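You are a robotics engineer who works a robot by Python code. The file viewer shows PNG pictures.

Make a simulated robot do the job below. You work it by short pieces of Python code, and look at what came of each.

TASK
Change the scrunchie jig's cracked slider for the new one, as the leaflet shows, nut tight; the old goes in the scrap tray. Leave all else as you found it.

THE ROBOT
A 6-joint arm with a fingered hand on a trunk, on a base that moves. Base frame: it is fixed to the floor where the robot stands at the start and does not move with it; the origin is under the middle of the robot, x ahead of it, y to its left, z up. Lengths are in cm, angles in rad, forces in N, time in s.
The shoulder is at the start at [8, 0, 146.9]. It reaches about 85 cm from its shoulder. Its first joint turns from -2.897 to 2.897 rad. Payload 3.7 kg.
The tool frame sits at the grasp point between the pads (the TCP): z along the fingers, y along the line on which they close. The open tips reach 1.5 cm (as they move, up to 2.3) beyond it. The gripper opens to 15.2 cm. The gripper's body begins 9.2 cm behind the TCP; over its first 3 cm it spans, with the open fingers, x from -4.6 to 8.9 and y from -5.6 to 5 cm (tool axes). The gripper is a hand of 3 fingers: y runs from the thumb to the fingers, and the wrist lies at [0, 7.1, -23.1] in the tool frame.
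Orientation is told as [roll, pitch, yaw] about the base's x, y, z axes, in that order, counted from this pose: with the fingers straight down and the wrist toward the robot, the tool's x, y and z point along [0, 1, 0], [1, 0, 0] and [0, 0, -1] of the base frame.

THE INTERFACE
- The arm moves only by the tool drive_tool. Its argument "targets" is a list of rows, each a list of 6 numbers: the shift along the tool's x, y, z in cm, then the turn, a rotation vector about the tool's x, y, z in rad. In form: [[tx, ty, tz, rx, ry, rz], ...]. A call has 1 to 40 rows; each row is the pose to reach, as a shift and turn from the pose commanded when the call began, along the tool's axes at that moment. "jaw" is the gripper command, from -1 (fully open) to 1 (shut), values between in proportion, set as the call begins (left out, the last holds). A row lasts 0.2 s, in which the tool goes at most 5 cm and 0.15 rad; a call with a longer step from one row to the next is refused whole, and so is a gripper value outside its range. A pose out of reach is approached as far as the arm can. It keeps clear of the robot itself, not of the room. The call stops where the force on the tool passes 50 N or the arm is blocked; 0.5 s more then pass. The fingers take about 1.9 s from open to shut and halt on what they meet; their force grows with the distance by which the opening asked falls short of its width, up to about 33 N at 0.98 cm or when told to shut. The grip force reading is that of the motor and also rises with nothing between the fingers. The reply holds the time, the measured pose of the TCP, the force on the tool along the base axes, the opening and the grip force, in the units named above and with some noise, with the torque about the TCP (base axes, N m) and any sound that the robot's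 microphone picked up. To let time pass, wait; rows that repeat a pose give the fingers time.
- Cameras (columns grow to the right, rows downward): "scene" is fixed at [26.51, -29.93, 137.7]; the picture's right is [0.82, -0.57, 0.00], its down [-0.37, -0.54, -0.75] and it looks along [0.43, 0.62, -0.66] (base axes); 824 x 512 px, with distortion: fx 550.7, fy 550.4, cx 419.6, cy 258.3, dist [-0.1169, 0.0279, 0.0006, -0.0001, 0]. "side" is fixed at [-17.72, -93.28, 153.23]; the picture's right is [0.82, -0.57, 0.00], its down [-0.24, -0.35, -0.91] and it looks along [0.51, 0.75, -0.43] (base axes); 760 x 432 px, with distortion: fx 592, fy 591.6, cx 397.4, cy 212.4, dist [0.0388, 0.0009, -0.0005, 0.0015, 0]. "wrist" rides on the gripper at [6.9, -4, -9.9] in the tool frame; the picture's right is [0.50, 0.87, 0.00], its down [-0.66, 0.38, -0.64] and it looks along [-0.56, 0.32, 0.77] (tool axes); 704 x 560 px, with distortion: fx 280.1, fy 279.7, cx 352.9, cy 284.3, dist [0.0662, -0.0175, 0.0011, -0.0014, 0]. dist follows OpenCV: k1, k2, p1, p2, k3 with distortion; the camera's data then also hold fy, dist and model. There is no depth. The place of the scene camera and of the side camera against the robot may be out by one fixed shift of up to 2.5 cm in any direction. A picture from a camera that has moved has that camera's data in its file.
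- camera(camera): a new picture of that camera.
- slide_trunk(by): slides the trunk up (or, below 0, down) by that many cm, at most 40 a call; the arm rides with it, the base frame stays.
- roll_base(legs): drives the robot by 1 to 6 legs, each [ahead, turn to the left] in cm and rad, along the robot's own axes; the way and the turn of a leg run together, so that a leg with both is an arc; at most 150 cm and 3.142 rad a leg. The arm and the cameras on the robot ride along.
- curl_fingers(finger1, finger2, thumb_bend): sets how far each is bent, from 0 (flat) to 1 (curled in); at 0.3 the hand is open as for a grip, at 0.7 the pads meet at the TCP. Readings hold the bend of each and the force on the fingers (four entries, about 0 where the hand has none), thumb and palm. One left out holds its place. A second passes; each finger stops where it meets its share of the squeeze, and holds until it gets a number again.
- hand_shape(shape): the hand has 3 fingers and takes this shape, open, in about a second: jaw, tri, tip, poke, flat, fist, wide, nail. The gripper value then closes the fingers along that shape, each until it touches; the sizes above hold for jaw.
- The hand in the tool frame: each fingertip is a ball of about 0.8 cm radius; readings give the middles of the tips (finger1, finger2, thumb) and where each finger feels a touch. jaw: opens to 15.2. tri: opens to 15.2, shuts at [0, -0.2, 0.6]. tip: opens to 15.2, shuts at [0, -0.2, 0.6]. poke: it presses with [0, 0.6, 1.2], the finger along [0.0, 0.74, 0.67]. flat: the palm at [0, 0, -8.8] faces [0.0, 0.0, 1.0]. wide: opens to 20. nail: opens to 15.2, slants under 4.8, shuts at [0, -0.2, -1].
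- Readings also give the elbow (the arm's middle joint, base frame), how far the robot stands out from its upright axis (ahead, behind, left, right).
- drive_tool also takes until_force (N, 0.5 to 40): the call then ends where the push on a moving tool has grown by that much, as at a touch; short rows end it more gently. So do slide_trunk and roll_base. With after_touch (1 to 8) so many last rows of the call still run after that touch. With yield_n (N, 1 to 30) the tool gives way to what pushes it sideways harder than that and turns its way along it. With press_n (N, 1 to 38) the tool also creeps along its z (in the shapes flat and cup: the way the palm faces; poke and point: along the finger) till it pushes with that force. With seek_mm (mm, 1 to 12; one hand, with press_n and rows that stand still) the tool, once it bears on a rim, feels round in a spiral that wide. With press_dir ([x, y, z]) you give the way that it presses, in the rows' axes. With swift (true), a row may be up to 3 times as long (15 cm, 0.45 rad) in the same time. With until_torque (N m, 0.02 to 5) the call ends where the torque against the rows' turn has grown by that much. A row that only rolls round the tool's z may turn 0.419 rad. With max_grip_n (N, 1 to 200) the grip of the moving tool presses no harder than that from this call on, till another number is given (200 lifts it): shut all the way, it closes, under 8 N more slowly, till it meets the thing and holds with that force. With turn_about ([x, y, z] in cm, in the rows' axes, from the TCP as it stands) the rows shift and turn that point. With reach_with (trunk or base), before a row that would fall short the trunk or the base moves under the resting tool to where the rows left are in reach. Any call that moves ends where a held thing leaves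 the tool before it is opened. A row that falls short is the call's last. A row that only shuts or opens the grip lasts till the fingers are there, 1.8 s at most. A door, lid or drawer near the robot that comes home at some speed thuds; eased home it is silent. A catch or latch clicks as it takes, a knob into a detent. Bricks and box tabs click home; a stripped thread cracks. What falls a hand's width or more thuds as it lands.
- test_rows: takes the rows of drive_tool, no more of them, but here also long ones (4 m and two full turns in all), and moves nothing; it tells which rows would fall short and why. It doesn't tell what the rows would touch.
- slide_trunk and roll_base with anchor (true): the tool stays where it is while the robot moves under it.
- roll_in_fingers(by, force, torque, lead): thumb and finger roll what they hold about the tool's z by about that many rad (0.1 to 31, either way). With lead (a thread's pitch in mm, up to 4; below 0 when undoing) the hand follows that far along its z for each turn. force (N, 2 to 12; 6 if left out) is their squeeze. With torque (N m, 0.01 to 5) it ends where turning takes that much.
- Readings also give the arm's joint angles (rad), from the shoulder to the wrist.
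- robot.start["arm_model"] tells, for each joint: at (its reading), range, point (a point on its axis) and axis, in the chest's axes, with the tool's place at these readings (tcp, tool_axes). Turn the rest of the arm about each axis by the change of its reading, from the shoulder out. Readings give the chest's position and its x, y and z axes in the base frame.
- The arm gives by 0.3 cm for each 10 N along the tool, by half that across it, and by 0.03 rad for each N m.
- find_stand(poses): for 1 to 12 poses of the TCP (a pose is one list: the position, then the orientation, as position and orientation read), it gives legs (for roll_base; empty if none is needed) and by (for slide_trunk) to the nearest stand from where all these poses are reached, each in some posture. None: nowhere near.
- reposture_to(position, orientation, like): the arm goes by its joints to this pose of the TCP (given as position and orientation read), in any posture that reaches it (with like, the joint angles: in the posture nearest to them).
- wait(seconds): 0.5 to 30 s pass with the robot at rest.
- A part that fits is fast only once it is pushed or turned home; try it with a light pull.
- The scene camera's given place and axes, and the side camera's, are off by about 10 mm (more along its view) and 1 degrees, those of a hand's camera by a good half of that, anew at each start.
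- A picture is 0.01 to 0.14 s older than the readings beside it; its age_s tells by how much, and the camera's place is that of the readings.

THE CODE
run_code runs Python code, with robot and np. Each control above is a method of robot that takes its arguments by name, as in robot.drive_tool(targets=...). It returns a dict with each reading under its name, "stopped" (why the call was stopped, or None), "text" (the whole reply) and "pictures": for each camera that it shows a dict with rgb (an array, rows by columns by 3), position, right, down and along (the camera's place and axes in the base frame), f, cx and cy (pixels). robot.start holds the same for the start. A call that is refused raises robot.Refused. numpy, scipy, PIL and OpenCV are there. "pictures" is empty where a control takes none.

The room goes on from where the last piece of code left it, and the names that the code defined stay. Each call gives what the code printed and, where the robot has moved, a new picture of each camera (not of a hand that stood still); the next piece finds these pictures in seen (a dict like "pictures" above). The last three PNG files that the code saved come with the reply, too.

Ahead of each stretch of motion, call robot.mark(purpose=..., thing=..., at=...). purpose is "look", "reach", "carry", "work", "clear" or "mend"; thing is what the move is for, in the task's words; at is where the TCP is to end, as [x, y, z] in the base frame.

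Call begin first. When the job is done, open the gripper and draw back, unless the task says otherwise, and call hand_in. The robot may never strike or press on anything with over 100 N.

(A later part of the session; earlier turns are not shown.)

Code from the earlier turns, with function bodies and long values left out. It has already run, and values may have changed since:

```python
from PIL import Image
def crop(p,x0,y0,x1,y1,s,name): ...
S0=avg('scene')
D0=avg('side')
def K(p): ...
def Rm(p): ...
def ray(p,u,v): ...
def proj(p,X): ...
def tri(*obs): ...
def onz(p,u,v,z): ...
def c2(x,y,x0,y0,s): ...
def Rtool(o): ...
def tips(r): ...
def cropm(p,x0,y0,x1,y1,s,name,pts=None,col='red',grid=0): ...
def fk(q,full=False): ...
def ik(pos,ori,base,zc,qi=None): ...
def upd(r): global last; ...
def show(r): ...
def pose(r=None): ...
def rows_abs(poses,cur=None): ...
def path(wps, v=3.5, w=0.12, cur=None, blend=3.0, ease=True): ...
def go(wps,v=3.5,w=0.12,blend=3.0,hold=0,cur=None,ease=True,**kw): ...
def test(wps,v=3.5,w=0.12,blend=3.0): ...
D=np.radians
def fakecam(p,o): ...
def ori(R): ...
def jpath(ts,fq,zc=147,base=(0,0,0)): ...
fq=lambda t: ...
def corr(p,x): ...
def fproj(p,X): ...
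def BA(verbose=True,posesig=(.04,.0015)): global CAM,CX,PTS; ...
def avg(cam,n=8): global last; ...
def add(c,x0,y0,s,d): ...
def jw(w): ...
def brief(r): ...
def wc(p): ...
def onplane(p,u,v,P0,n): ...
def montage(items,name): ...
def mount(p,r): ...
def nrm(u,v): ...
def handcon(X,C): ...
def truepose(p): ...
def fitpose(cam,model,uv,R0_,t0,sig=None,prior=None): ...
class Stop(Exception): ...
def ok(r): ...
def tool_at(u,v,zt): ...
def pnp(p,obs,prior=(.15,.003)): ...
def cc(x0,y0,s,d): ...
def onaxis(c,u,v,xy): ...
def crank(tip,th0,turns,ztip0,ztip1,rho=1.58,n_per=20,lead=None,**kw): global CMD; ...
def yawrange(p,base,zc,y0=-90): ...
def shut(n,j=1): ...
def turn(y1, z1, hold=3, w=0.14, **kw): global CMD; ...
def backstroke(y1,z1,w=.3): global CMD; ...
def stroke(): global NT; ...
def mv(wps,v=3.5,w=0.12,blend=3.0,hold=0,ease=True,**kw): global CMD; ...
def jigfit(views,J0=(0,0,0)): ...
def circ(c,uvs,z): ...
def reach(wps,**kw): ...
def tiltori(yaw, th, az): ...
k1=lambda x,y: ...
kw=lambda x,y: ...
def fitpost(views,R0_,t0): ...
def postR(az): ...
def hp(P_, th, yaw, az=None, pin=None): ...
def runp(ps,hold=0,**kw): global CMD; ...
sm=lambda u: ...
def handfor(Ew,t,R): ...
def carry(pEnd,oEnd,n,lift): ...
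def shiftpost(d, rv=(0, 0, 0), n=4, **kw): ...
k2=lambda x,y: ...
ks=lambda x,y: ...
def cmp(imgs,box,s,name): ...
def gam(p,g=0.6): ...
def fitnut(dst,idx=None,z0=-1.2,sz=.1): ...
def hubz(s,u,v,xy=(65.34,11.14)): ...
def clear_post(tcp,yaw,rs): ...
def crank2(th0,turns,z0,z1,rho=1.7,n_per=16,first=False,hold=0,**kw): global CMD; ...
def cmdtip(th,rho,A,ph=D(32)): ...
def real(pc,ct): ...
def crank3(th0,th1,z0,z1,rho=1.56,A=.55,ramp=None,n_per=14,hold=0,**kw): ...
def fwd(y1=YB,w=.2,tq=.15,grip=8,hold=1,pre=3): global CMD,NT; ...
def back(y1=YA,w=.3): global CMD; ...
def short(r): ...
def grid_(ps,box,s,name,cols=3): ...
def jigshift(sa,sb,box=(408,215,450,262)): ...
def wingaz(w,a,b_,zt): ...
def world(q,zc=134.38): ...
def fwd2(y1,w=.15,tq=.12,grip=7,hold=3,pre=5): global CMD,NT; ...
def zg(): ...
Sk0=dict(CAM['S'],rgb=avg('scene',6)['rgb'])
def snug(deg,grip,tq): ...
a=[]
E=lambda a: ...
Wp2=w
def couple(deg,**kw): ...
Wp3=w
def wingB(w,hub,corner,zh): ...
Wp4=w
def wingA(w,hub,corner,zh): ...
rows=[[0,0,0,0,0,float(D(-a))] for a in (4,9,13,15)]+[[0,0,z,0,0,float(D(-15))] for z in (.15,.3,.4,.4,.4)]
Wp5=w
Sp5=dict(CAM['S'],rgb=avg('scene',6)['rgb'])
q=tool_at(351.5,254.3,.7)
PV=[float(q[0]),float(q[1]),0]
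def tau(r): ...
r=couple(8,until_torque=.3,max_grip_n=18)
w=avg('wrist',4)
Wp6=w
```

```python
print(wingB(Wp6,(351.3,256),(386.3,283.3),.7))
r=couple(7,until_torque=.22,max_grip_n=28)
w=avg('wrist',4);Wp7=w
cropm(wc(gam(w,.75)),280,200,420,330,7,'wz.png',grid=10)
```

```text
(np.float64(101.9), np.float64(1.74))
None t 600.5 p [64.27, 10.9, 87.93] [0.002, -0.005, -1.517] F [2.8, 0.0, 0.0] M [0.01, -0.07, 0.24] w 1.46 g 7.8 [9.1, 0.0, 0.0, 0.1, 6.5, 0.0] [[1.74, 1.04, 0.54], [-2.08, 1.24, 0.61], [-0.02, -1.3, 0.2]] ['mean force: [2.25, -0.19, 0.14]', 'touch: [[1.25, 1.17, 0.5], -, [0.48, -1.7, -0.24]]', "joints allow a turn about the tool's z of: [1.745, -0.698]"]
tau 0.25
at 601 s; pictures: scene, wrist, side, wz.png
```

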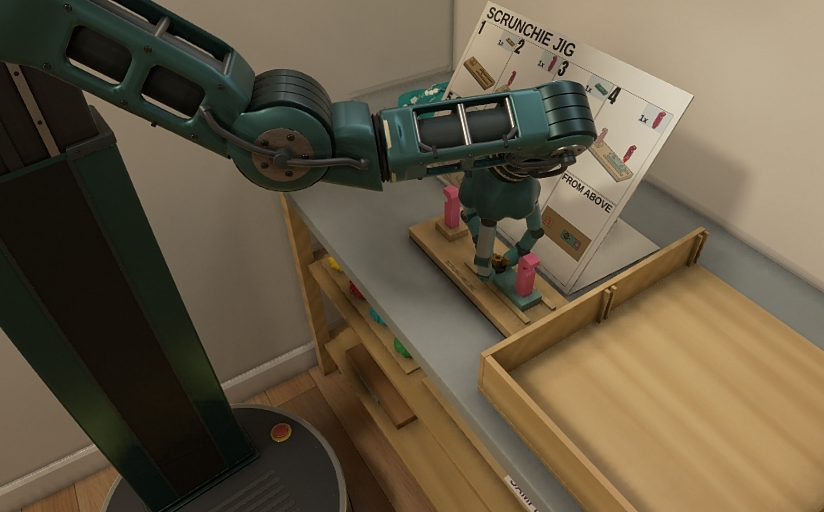

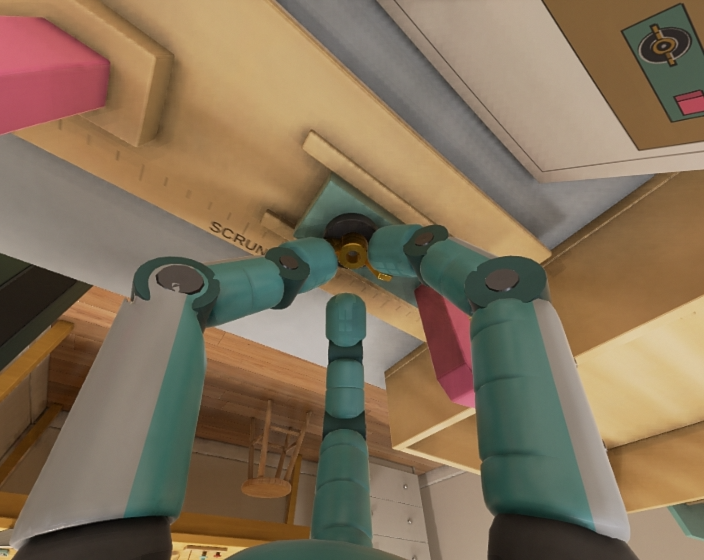

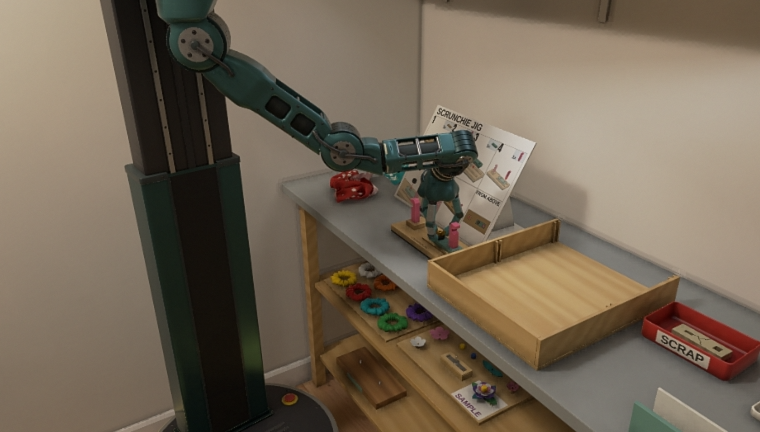

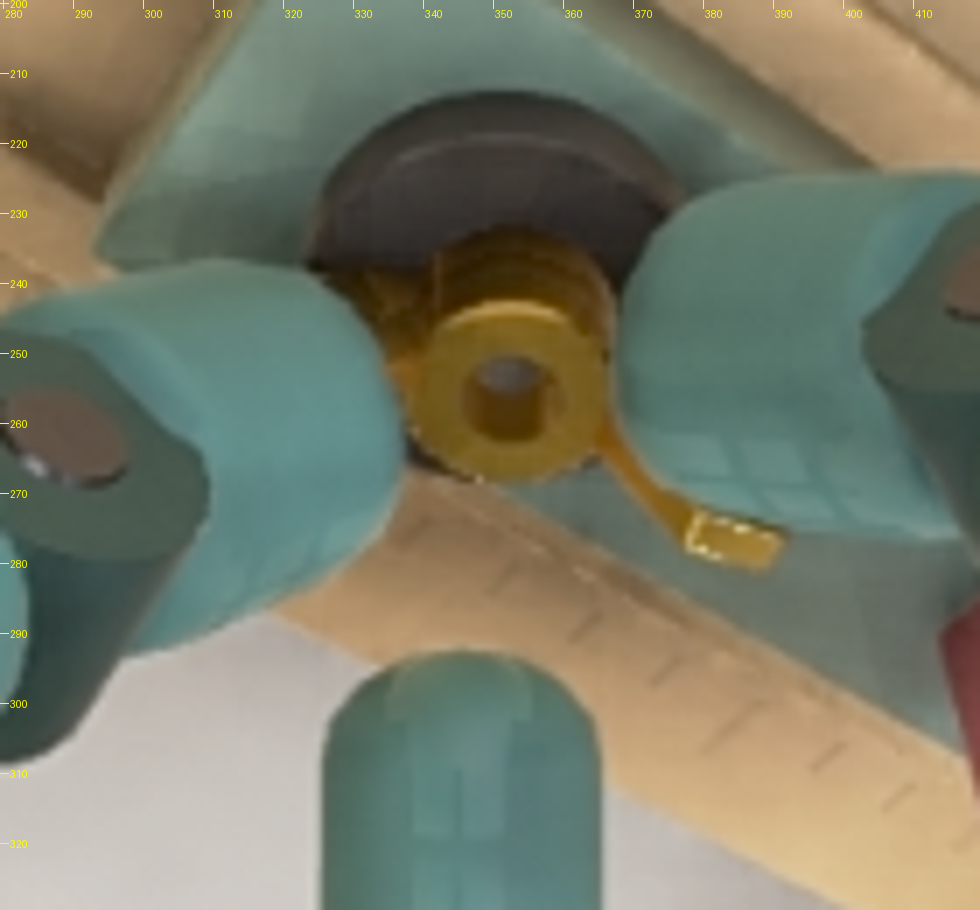

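```python
print(wingB(Wp7,(352.4,256),(389.2,281.2),.7))
r=upd(robot.curl_fingers(finger1=.8));brief(r);print('tau',tau(r))
rows=[[0,0,0,0,0,float(D(a))] for a in (1.2,2.4,3.6,4.8,6,6,6,6)]
r=upd(robot.drive_tool(targets=rows,turn_about=[1.2,.5,0],until_torque=.16));brief(r);print('tau',tau(r))
w=avg('wrist',4);Wp8=w
cropm(wc(gam(w,.75)),280,200,420,330,7,'wz.png',grid=10)
```

```text
(np.float64(99.2), np.float64(1.74))
None t 601.4 p [64.28, 10.88, 87.98] [0.003, -0.005, -1.515] F [2.7, 0.3, 1.9] M [-0.03, -0.04, 0.29] w 1.45 g 10.9 [11.6, 0.0, 0.0, 0.0, 9.0, 0.0] [[1.77, 0.95, 0.66], [-2.08, 1.24, 0.61], [-0.02, -1.3, 0.2]] ['mean force: [2.75, 0.14, 0.55]', 'touch: [[1.17, 1.07, 0.64], -, [0.56, -1.72, 0.14]]']
tau 0.3
None t 603.1 p [64.26, 10.94, 87.92] [0.006, -0.002, -1.619] F [1.4, -0.2, 2.1] M [0.02, -0.06, 0.36] w 1.45 g 12.3 [12.5, 0.0, 0.0, 0.1, 11.9, 0.0] [[1.77, 0.95, 0.66], [-2.08, 1.24, 0.61], [-0.02, -1.3, 0.2]] ['mean force: [0.7, 0.03, 2.71]', 'touch: [[1.2, 1.05, 0.52], -, [0.52, -1.62, 0.25]]', "joints allow a turn about the tool's z of: [1.571, -0.698]"]
tau 0.37
at 603 s; pictures: scene, wrist, side, wz.png
```

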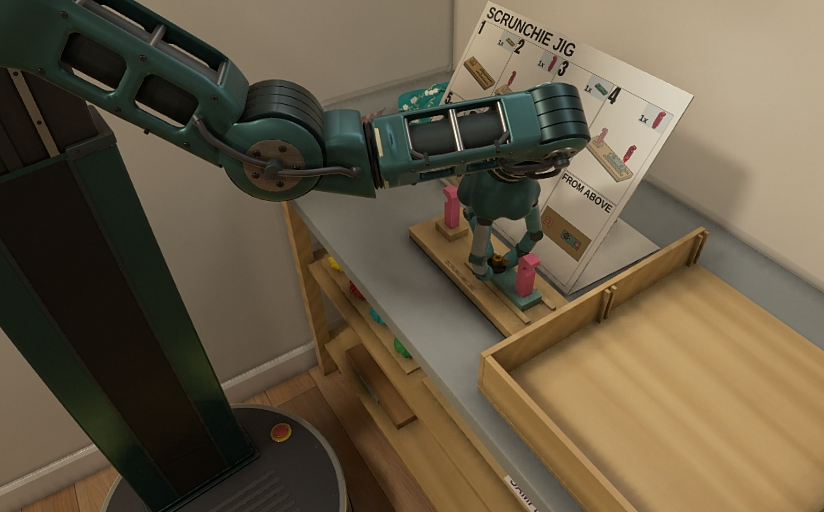

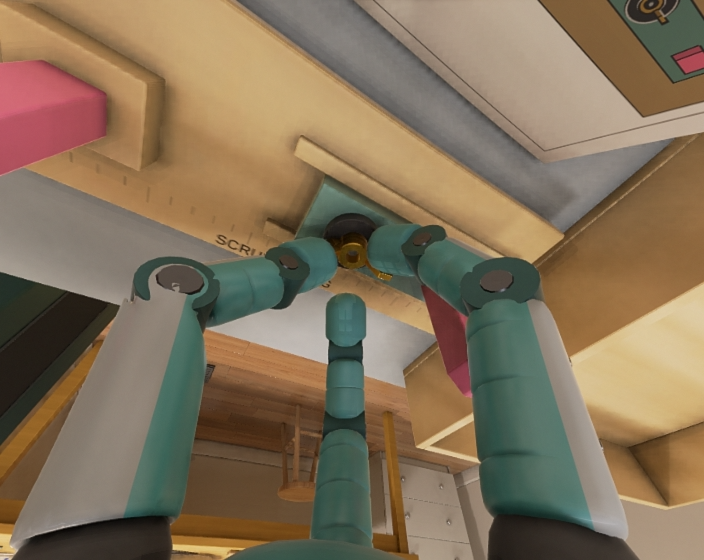

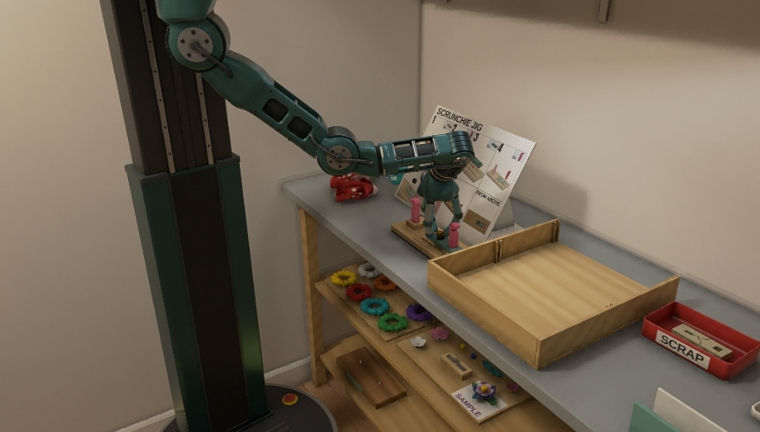

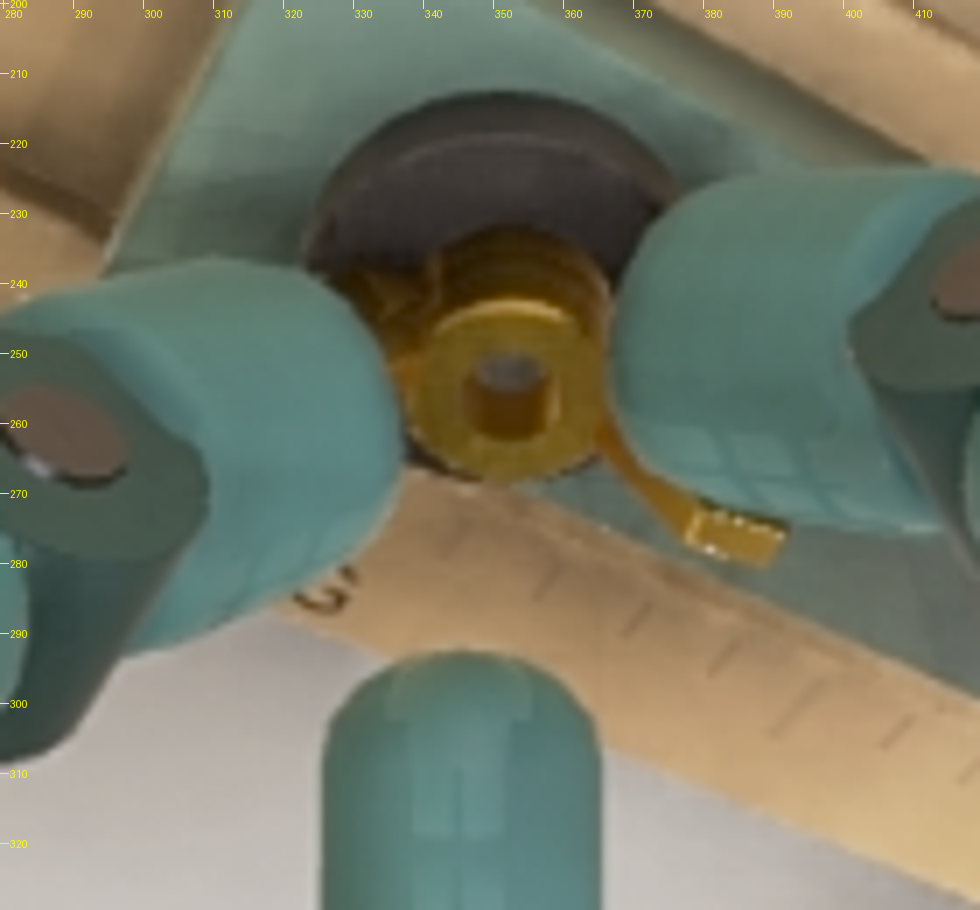

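```python
Sp8=dict(CAM['S'],rgb=avg('scene',6)['rgb'])
js=jigshift(Sp5,Sp8,(404,222,436,258)),jigshift(Sp5,Sp8,(490,312,530,336));print(js,wingB(Wp8,(352.4,256),(389.6,280.7),.7))
if max(np.abs(js[0]).max(),np.abs(js[1]).max())<1.0:
    r=couple(10,until_torque=.17)
    w=avg('wrist',4);Wp9=w;Sp9=dict(CAM['S'],rgb=avg('scene',6)['rgb'])
    cropm(wc(gam(w,.75)),280,200,420,330,7,'wz.png',grid=10)
    print(jigshift(Sp5,Sp9,(404,222,436,258)),jigshift(Sp5,Sp9,(490,312,530,336)))
```

```text
(array([ 0.01, -0.05], dtype=float32), array([ 0.16, -0.01], dtype=float32)) (np.float64(94.1), np.float64(1.75))
None t 605.2 p [64.21, 11.11, 87.92] [0.007, -0.002, -1.792] F [0.4, -1.1, 1.4] M [-0.07, -0.08, 0.42] w 1.5 g 14.3 [14.2, 0.0, 0.0, 0.1, 14.4, 0.1] [[1.85, 1.1, 0.62], [-2.08, 1.24, 0.61], [-0.02, -1.3, 0.2]] ['mean force: [0.27, 0.09, 0.53]', 'touch: [[1.28, 1.21, 0.58], -, [0.45, -1.63, 0.21]]', "joints allow a turn about the tool's z of: [1.396, -1.047]"]
tau 0.43
[-0.02 -0.01] [ 0.2  -0.03]
at 605 s; pictures: scene, wrist, side, wz.png
```

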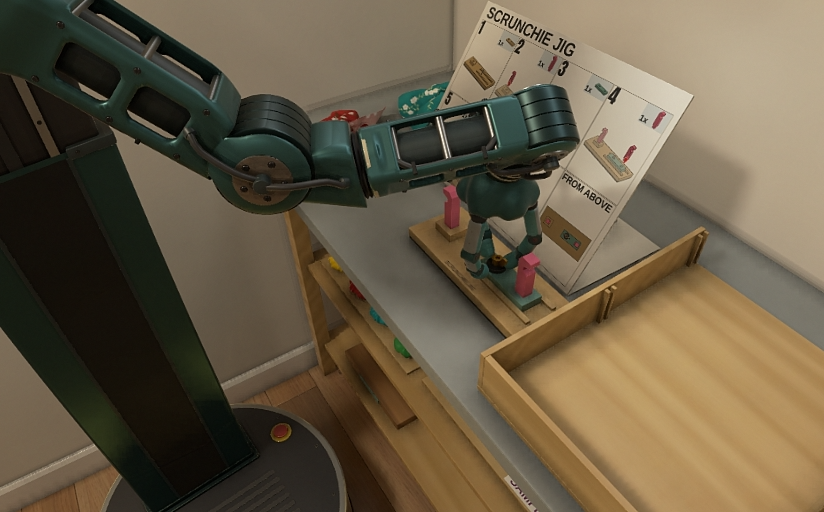

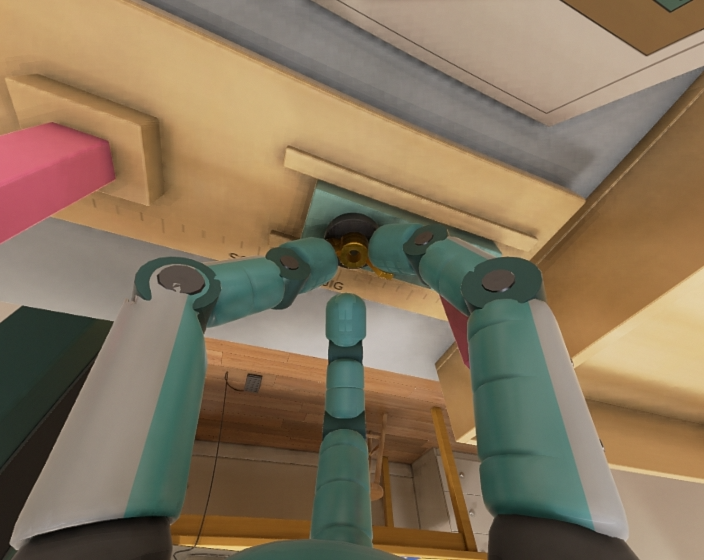

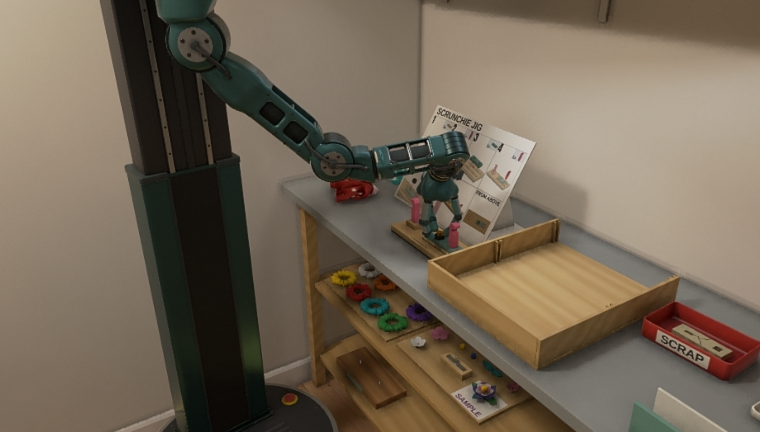

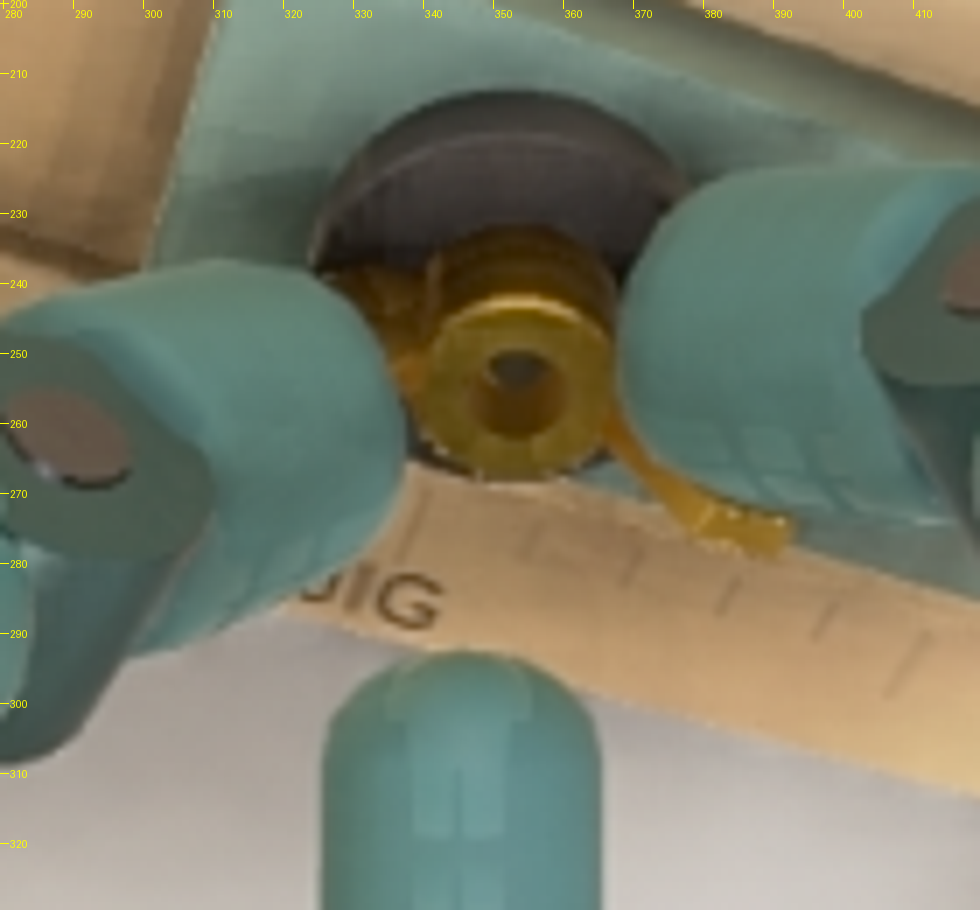

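```python
print(wingB(Wp9,(353.5,255.6),(391,279),.7))
robot.mark(purpose='clear',thing='wing nut',at=[55.0,19.0,102.0])
rows=[[0,0,0,0,0,float(D(-a))] for a in (4,8,12)]+[[-x_,0,0,0,0,float(D(-14))] for x_ in (.08,.18,.2,.2)]
r=upd(robot.drive_tool(targets=rows,turn_about=PV,jaw=jw(5.0),max_grip_n=200));brief(r)
w=avg('wrist',4);Wf1=w
cropm(wc(gam(w,.75)),280,200,420,330,7,'wz.png',grid=10);print(truepose(w))
```

```text
(np.float64(86.6), np.float64(1.72))
None t 606.7 p [64.05, 10.92, 87.81] [-0.002, -0.009, -1.561] F [0.7, -0.6, 0.9] M [-0.04, -0.02, -0.01] w 4.94 g 0.1 [0.0, 0.1, 0.0, 0.1, 0.1, 0.1] [[2.91, 1.74, 0.52], [-2.93, 1.72, 0.69], [0.03, -3.31, 0.66]] ["joints allow a turn about the tool's z of: [1.745, -0.698]"]
(array([64.06064567, 10.97969974, 87.83817309]), array([-1.60644835e-05, -4.49043502e-03, -1.56127932e+00]))
at 607 s; pictures: scene, wrist, side, wz.png
```

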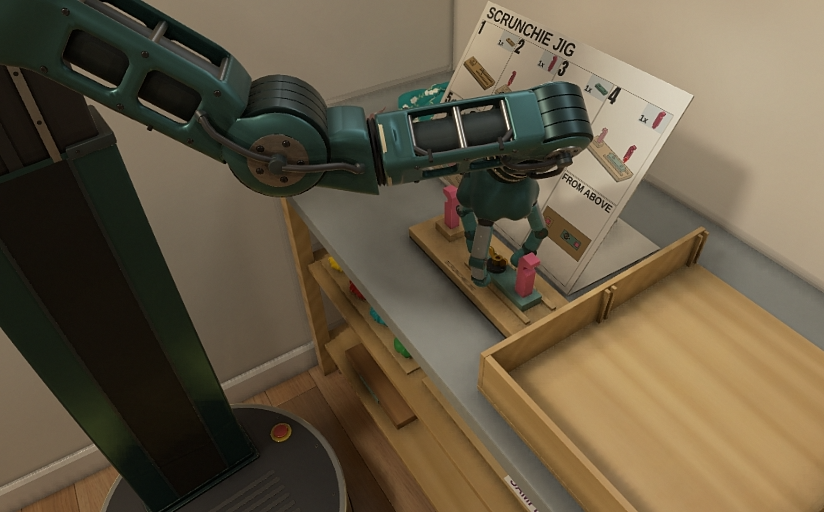

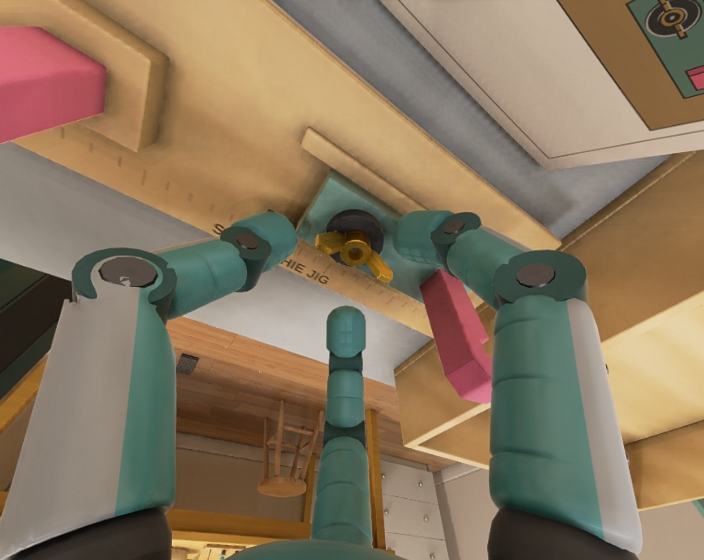

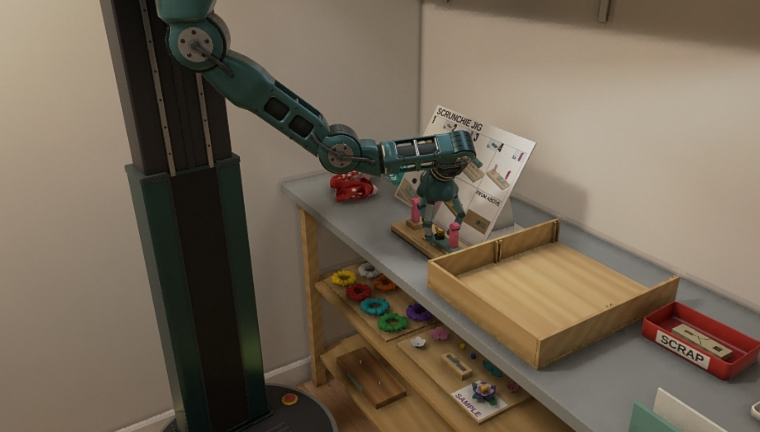

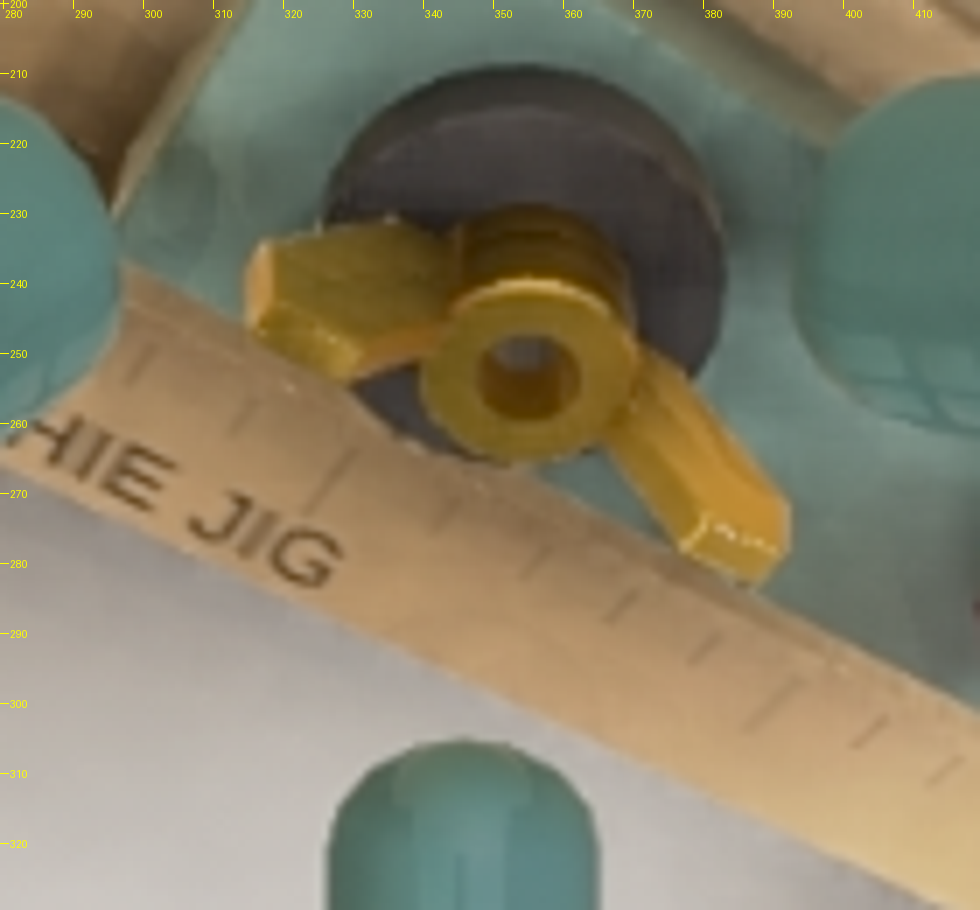

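```python
print(wingaz(Wf1,(322.5,249.8),(384.5,278.5),-.25))
CMD=(np.array([64.06,10.94,87.83]),np.array([0,-.005,-1.561]))
w1=[[64.3,11.0,90.6,D(-96)],[63.4,11.9,95.2,D(-112)]];w2=[[54.0,20.0,103.0,D(-140)]]
ps=path(w1+w2,3,.12,CMD,1.5,True);print(robot.test_rows(targets=rows_abs(ps,CMD))['text'].split('\n')[0])
print([round(clear_post(p,np.degrees(o[2]),(3.4,3.4,3.4)),1) for p,o in path(w1,.7,.12,CMD,1.5,False)])
r=mv(w1,v=2.2,blend=1.5);ok(r)
r=mv(w2,v=3,jaw=-1,hold=2);ok(r)
Sf=dict(CAM['S'],rgb=avg('scene',16)['rgb']);Df=avg('side',12)
a=[np.array(Image.fromarray(gam(p,.8)['rgb']).crop((400,175,580,345)).resize((756,714),Image.BICUBIC)) for p in (S0,Sf)]
Image.fromarray(np.hstack(a)).save('m.png')
Image.fromarray(np.vstack([D0['rgb'],Df['rgb']])).resize((1140,1296),Image.BICUBIC).save('d.png')
Image.fromarray(np.vstack([S0['rgb'],Sf['rgb']])).save('s.png')
```

```text
90.88219160848078
would fall short: row 8, 9, 10 (row 8: joint 5 at its end (1 is at the shoulder); short by 2.6 cm and 0.087 rad; the last pose is in reach with the trunk moved by 5.0 cm; with reach_with the robot looks for a place from which the rows are in reach)
[np.float64(2.2), np.float64(2.2), np.float64(2.1), np.float64(2.0), np.float64(1.9), np.float64(1.8), np.float64(1.9), np.float64(2.1), np.float64(2.4), np.float64(2.8), np.float64(3.3)]
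None t 608.1 p [63.38, 11.85, 95.23] [-0.003, 0.0, -1.954] F [-0.7, 0.0, 0.1] M [-0.02, 0.0, -0.02] w 5.03 g 0.0 [0.0, 0.1, 0.0, 0.1, 0.0, 0.1] [[2.91, 1.74, 0.52], [-2.93, 1.72, 0.69], [0.03, -3.31, 0.66]] ["joints allow a turn about the tool's z of: [1.222, 0.0]"]
Traceback (most recent call last):
  File "code217", line 7, in <module>
    r=mv(w2,v=3,jaw=-1,hold=2);ok(r)
  File "code47", line 6, in mv
    if 'every row is in reach' not in t: raise Stop(t)
                                         ^^^^^^^^^^^^^
Stop: would fall short: row 5, 6, 7, 8, 9 (row 5: joint 5 at its end (1 is at the shoulder); short by 2.7 cm and 0.087 rad; the last pose is in reach with the trunk moved by 5.0 cm; with reach_with the robot looks for a place from which the rows are in reach)
fingertips at the last pose, as now bent (base frame): [[54.6, 16.6, 102.4], [50.8, 21.1, 102.4], [56.5, 22.1, 102.4]]
at 608 s; pictures: scene, wrist, side
```

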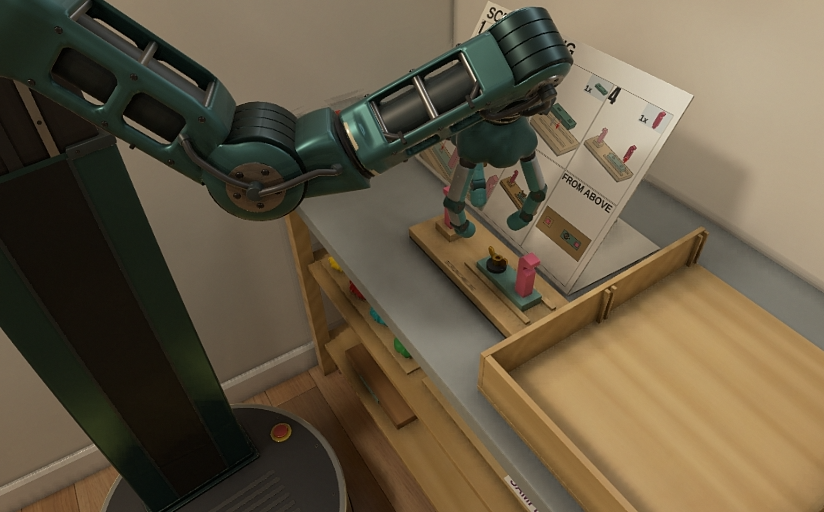

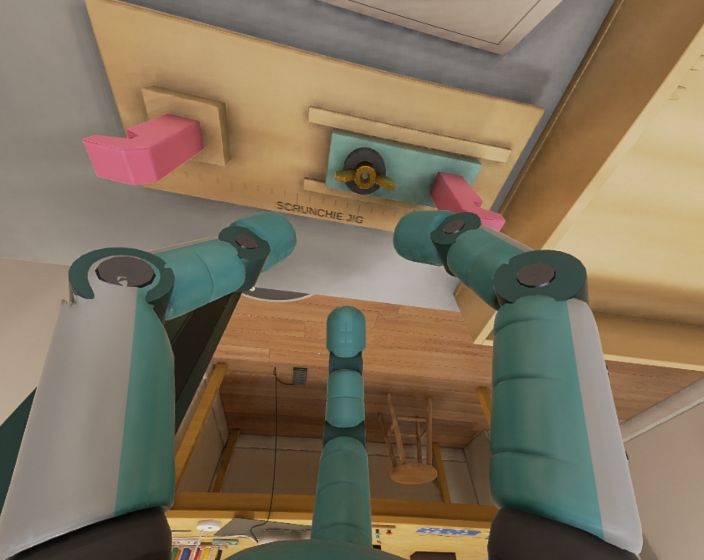

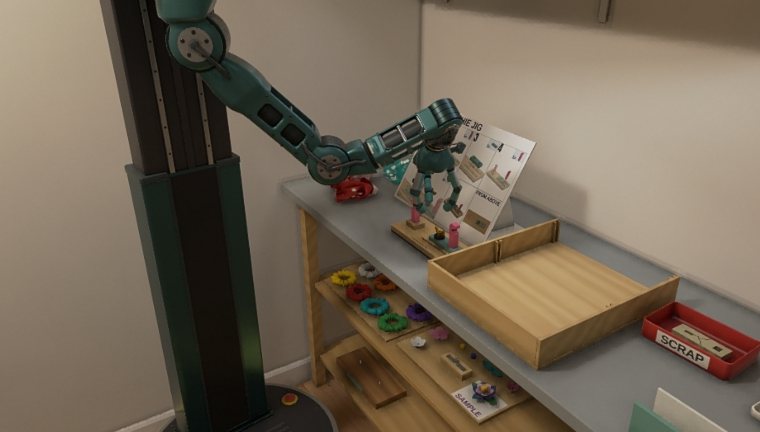

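```python
for cand in ([54,20,100,D(-150)],[54,20,99,D(-150)],[55,19,98,D(-145)],[55,19,97,D(-140)]):
    t=robot.test_rows(targets=rows_abs(path([cand],3,.12,CMD,1.5,True),CMD))['text'].split('\n')[0];print(cand,t[:60])
    if 'every row' in t: break
robot.mark(purpose='clear',thing='wing nut',at=cand[:3])
r=mv([cand],v=2.5,jaw=-1,hold=1);ok(r)
Sf=dict(CAM['S'],rgb=avg('scene',16)['rgb']);Df=avg('side',12)
a=[np.array(Image.fromarray(gam(p,.8)['rgb']).crop((400,175,580,345)).resize((756,714),Image.BICUBIC)) for p in (S0,Sf)]
Image.fromarray(np.hstack(a)).save('m.png')
Image.fromarray(np.vstack([D0['rgb'],Df['rgb']])).resize((1140,1296),Image.BICUBIC).save('d.png')
Image.fromarray(np.vstack([S0['rgb'],Sf['rgb']])).save('s.png')
```

```text
[54, 20, 100, np.float64(-2.6179938779914944)] every row is in reach
None t 610.1 p [54.02, 19.88, 99.96] [0.003, -0.002, -2.614] F [0.0, -1.3, 0.4] M [0.0, -0.01, 0.0] w 15.18 g 0.1 [0.1, 0.2, 0.0, 0.0, 0.0, 0.1] [[7.28, 4.12, 0.54], [-7.28, 4.17, 0.52], [0.0, -8.42, 0.59]] ["joints allow a turn about the tool's z of: [0.349, -0.175]"]
at 610 s; pictures: scene, wrist, side, m.png, d.png, s.png
```

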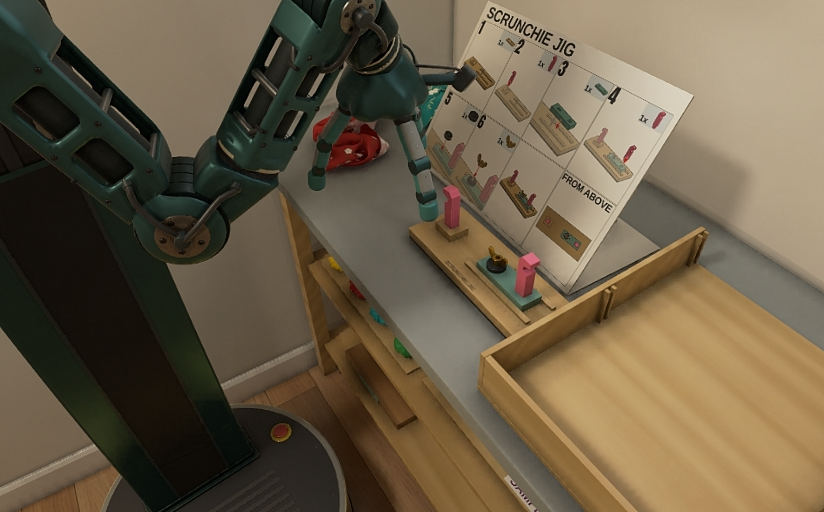

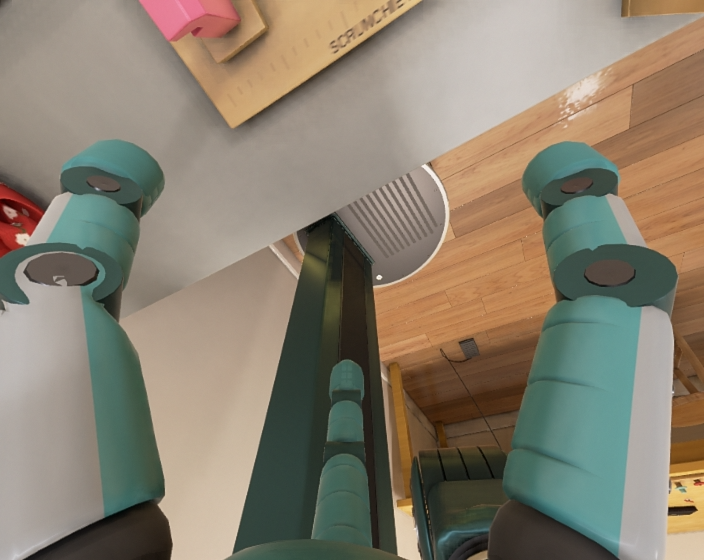

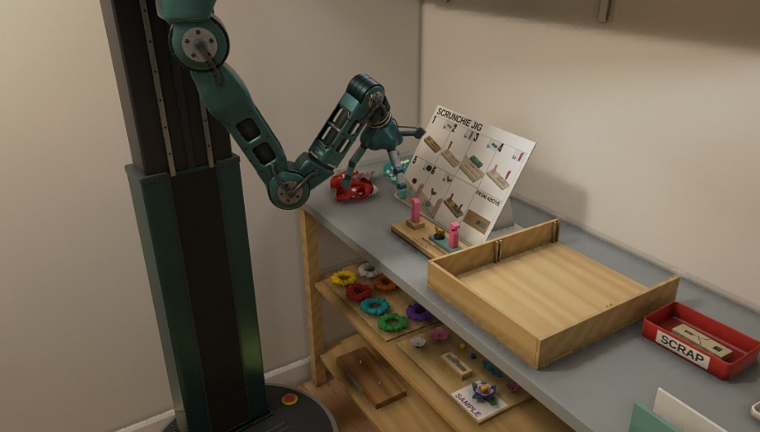

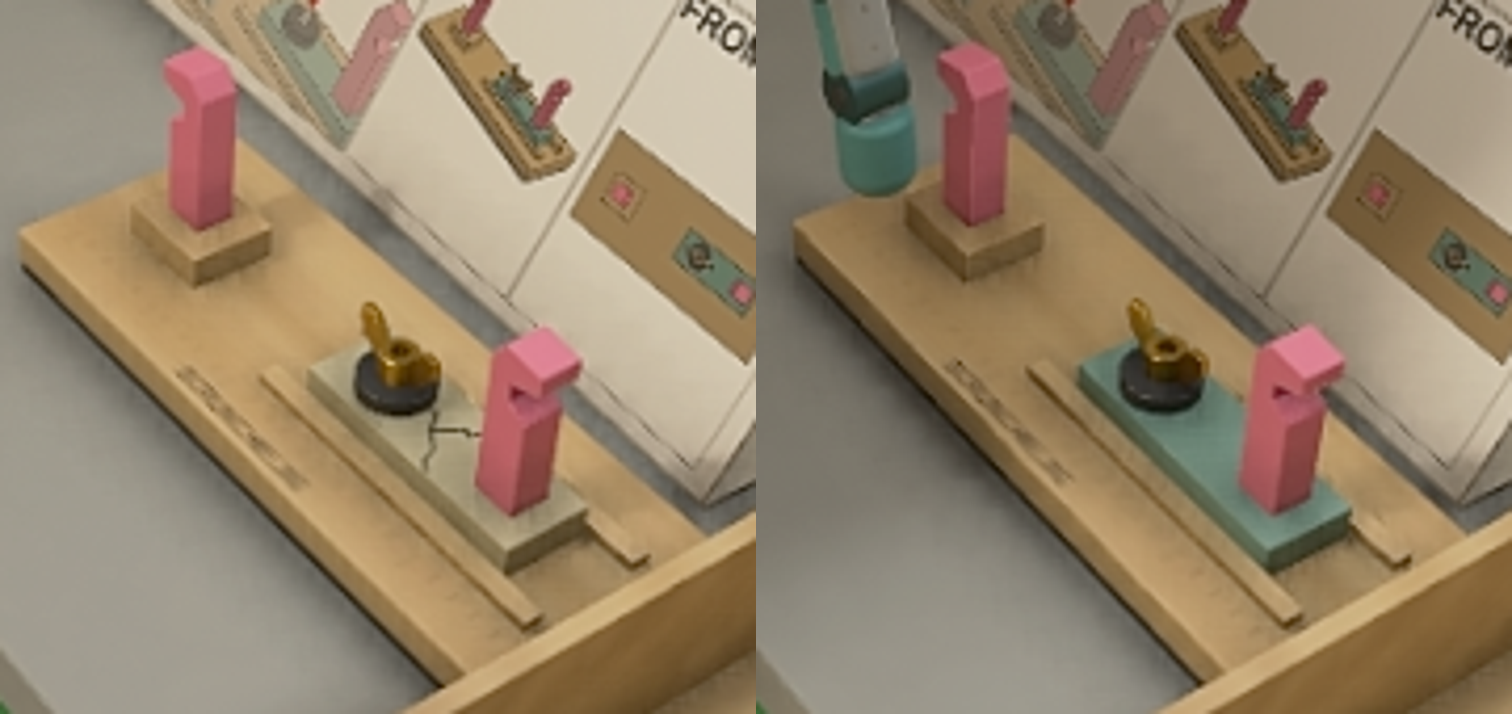

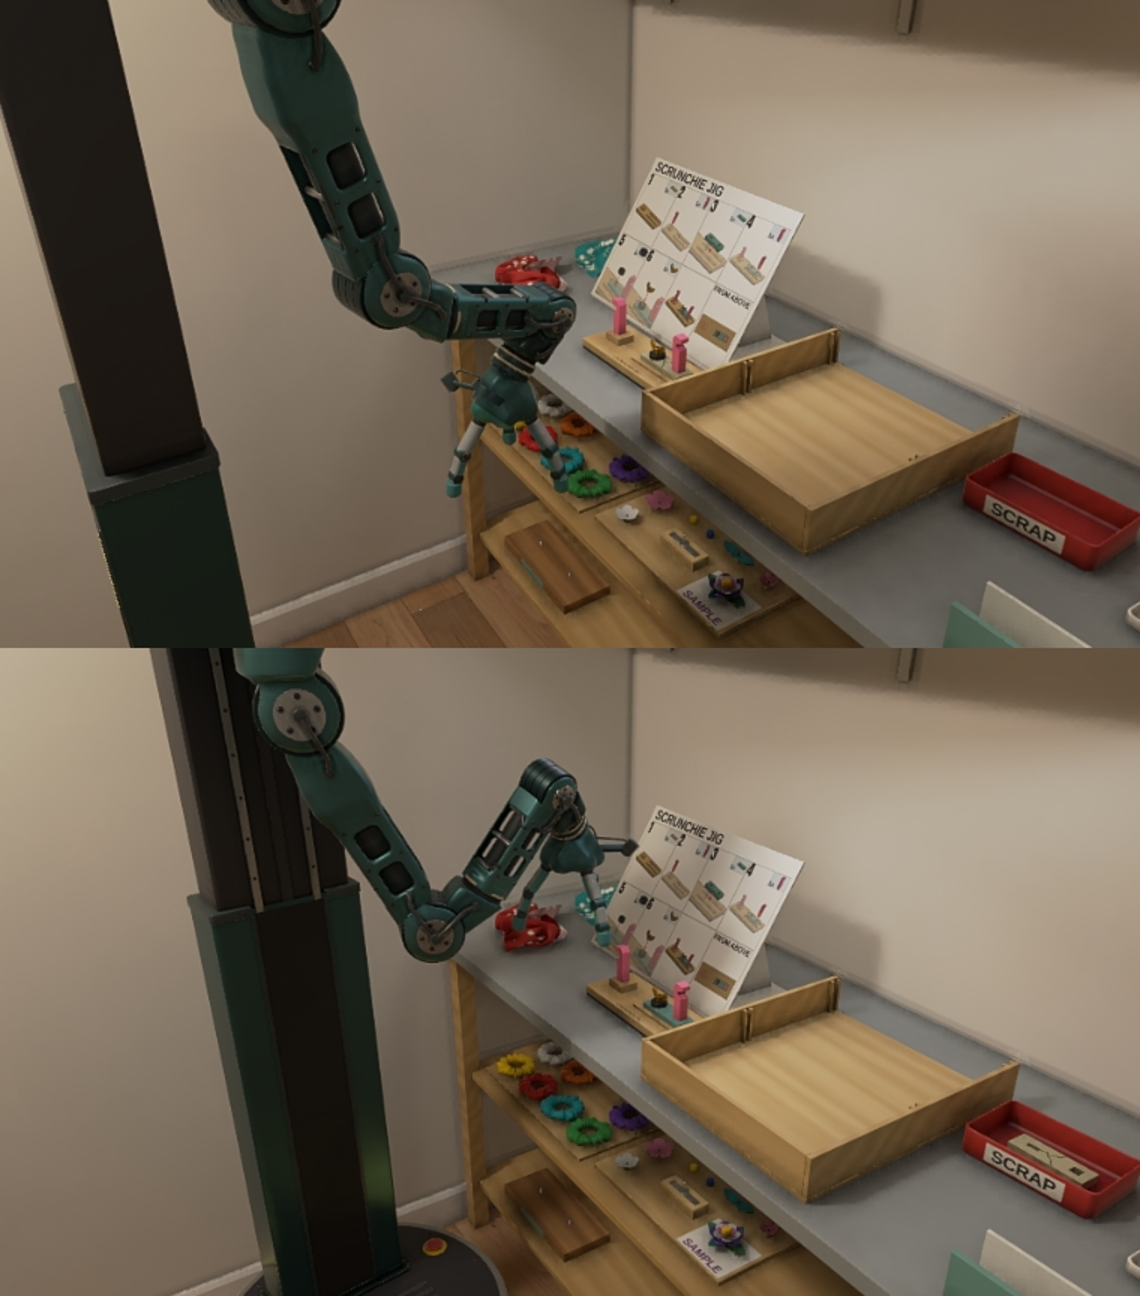

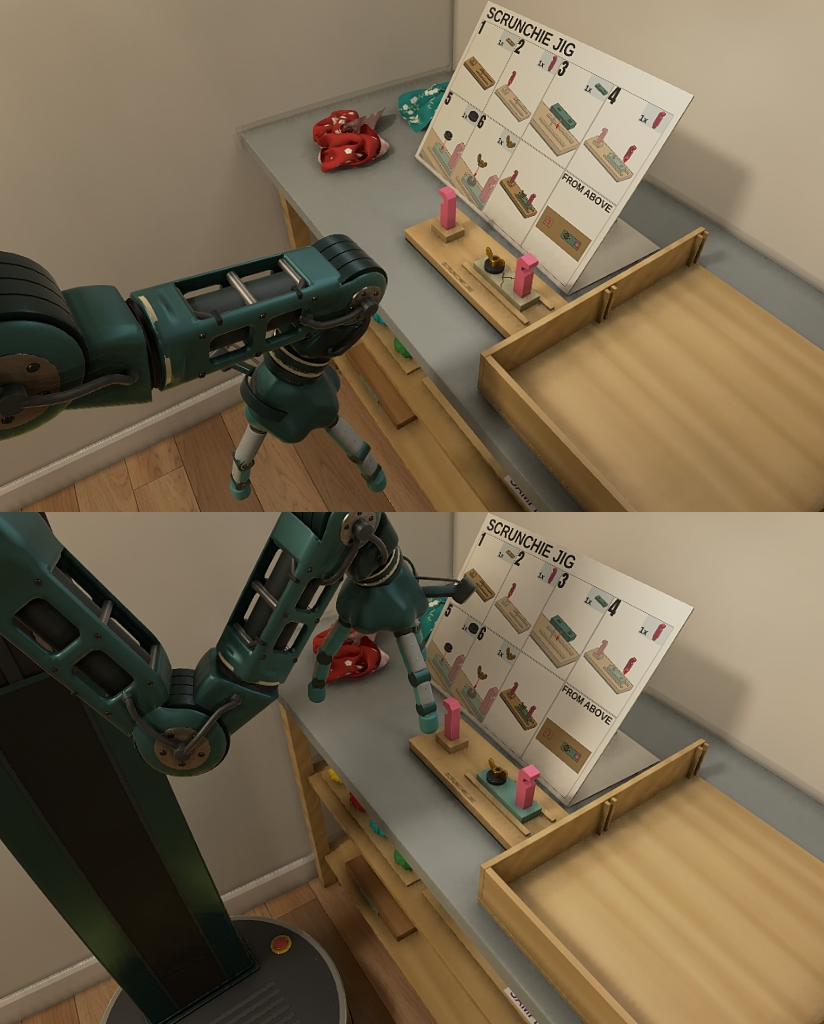

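Request:
hand_in()

```text
Handed in.
```

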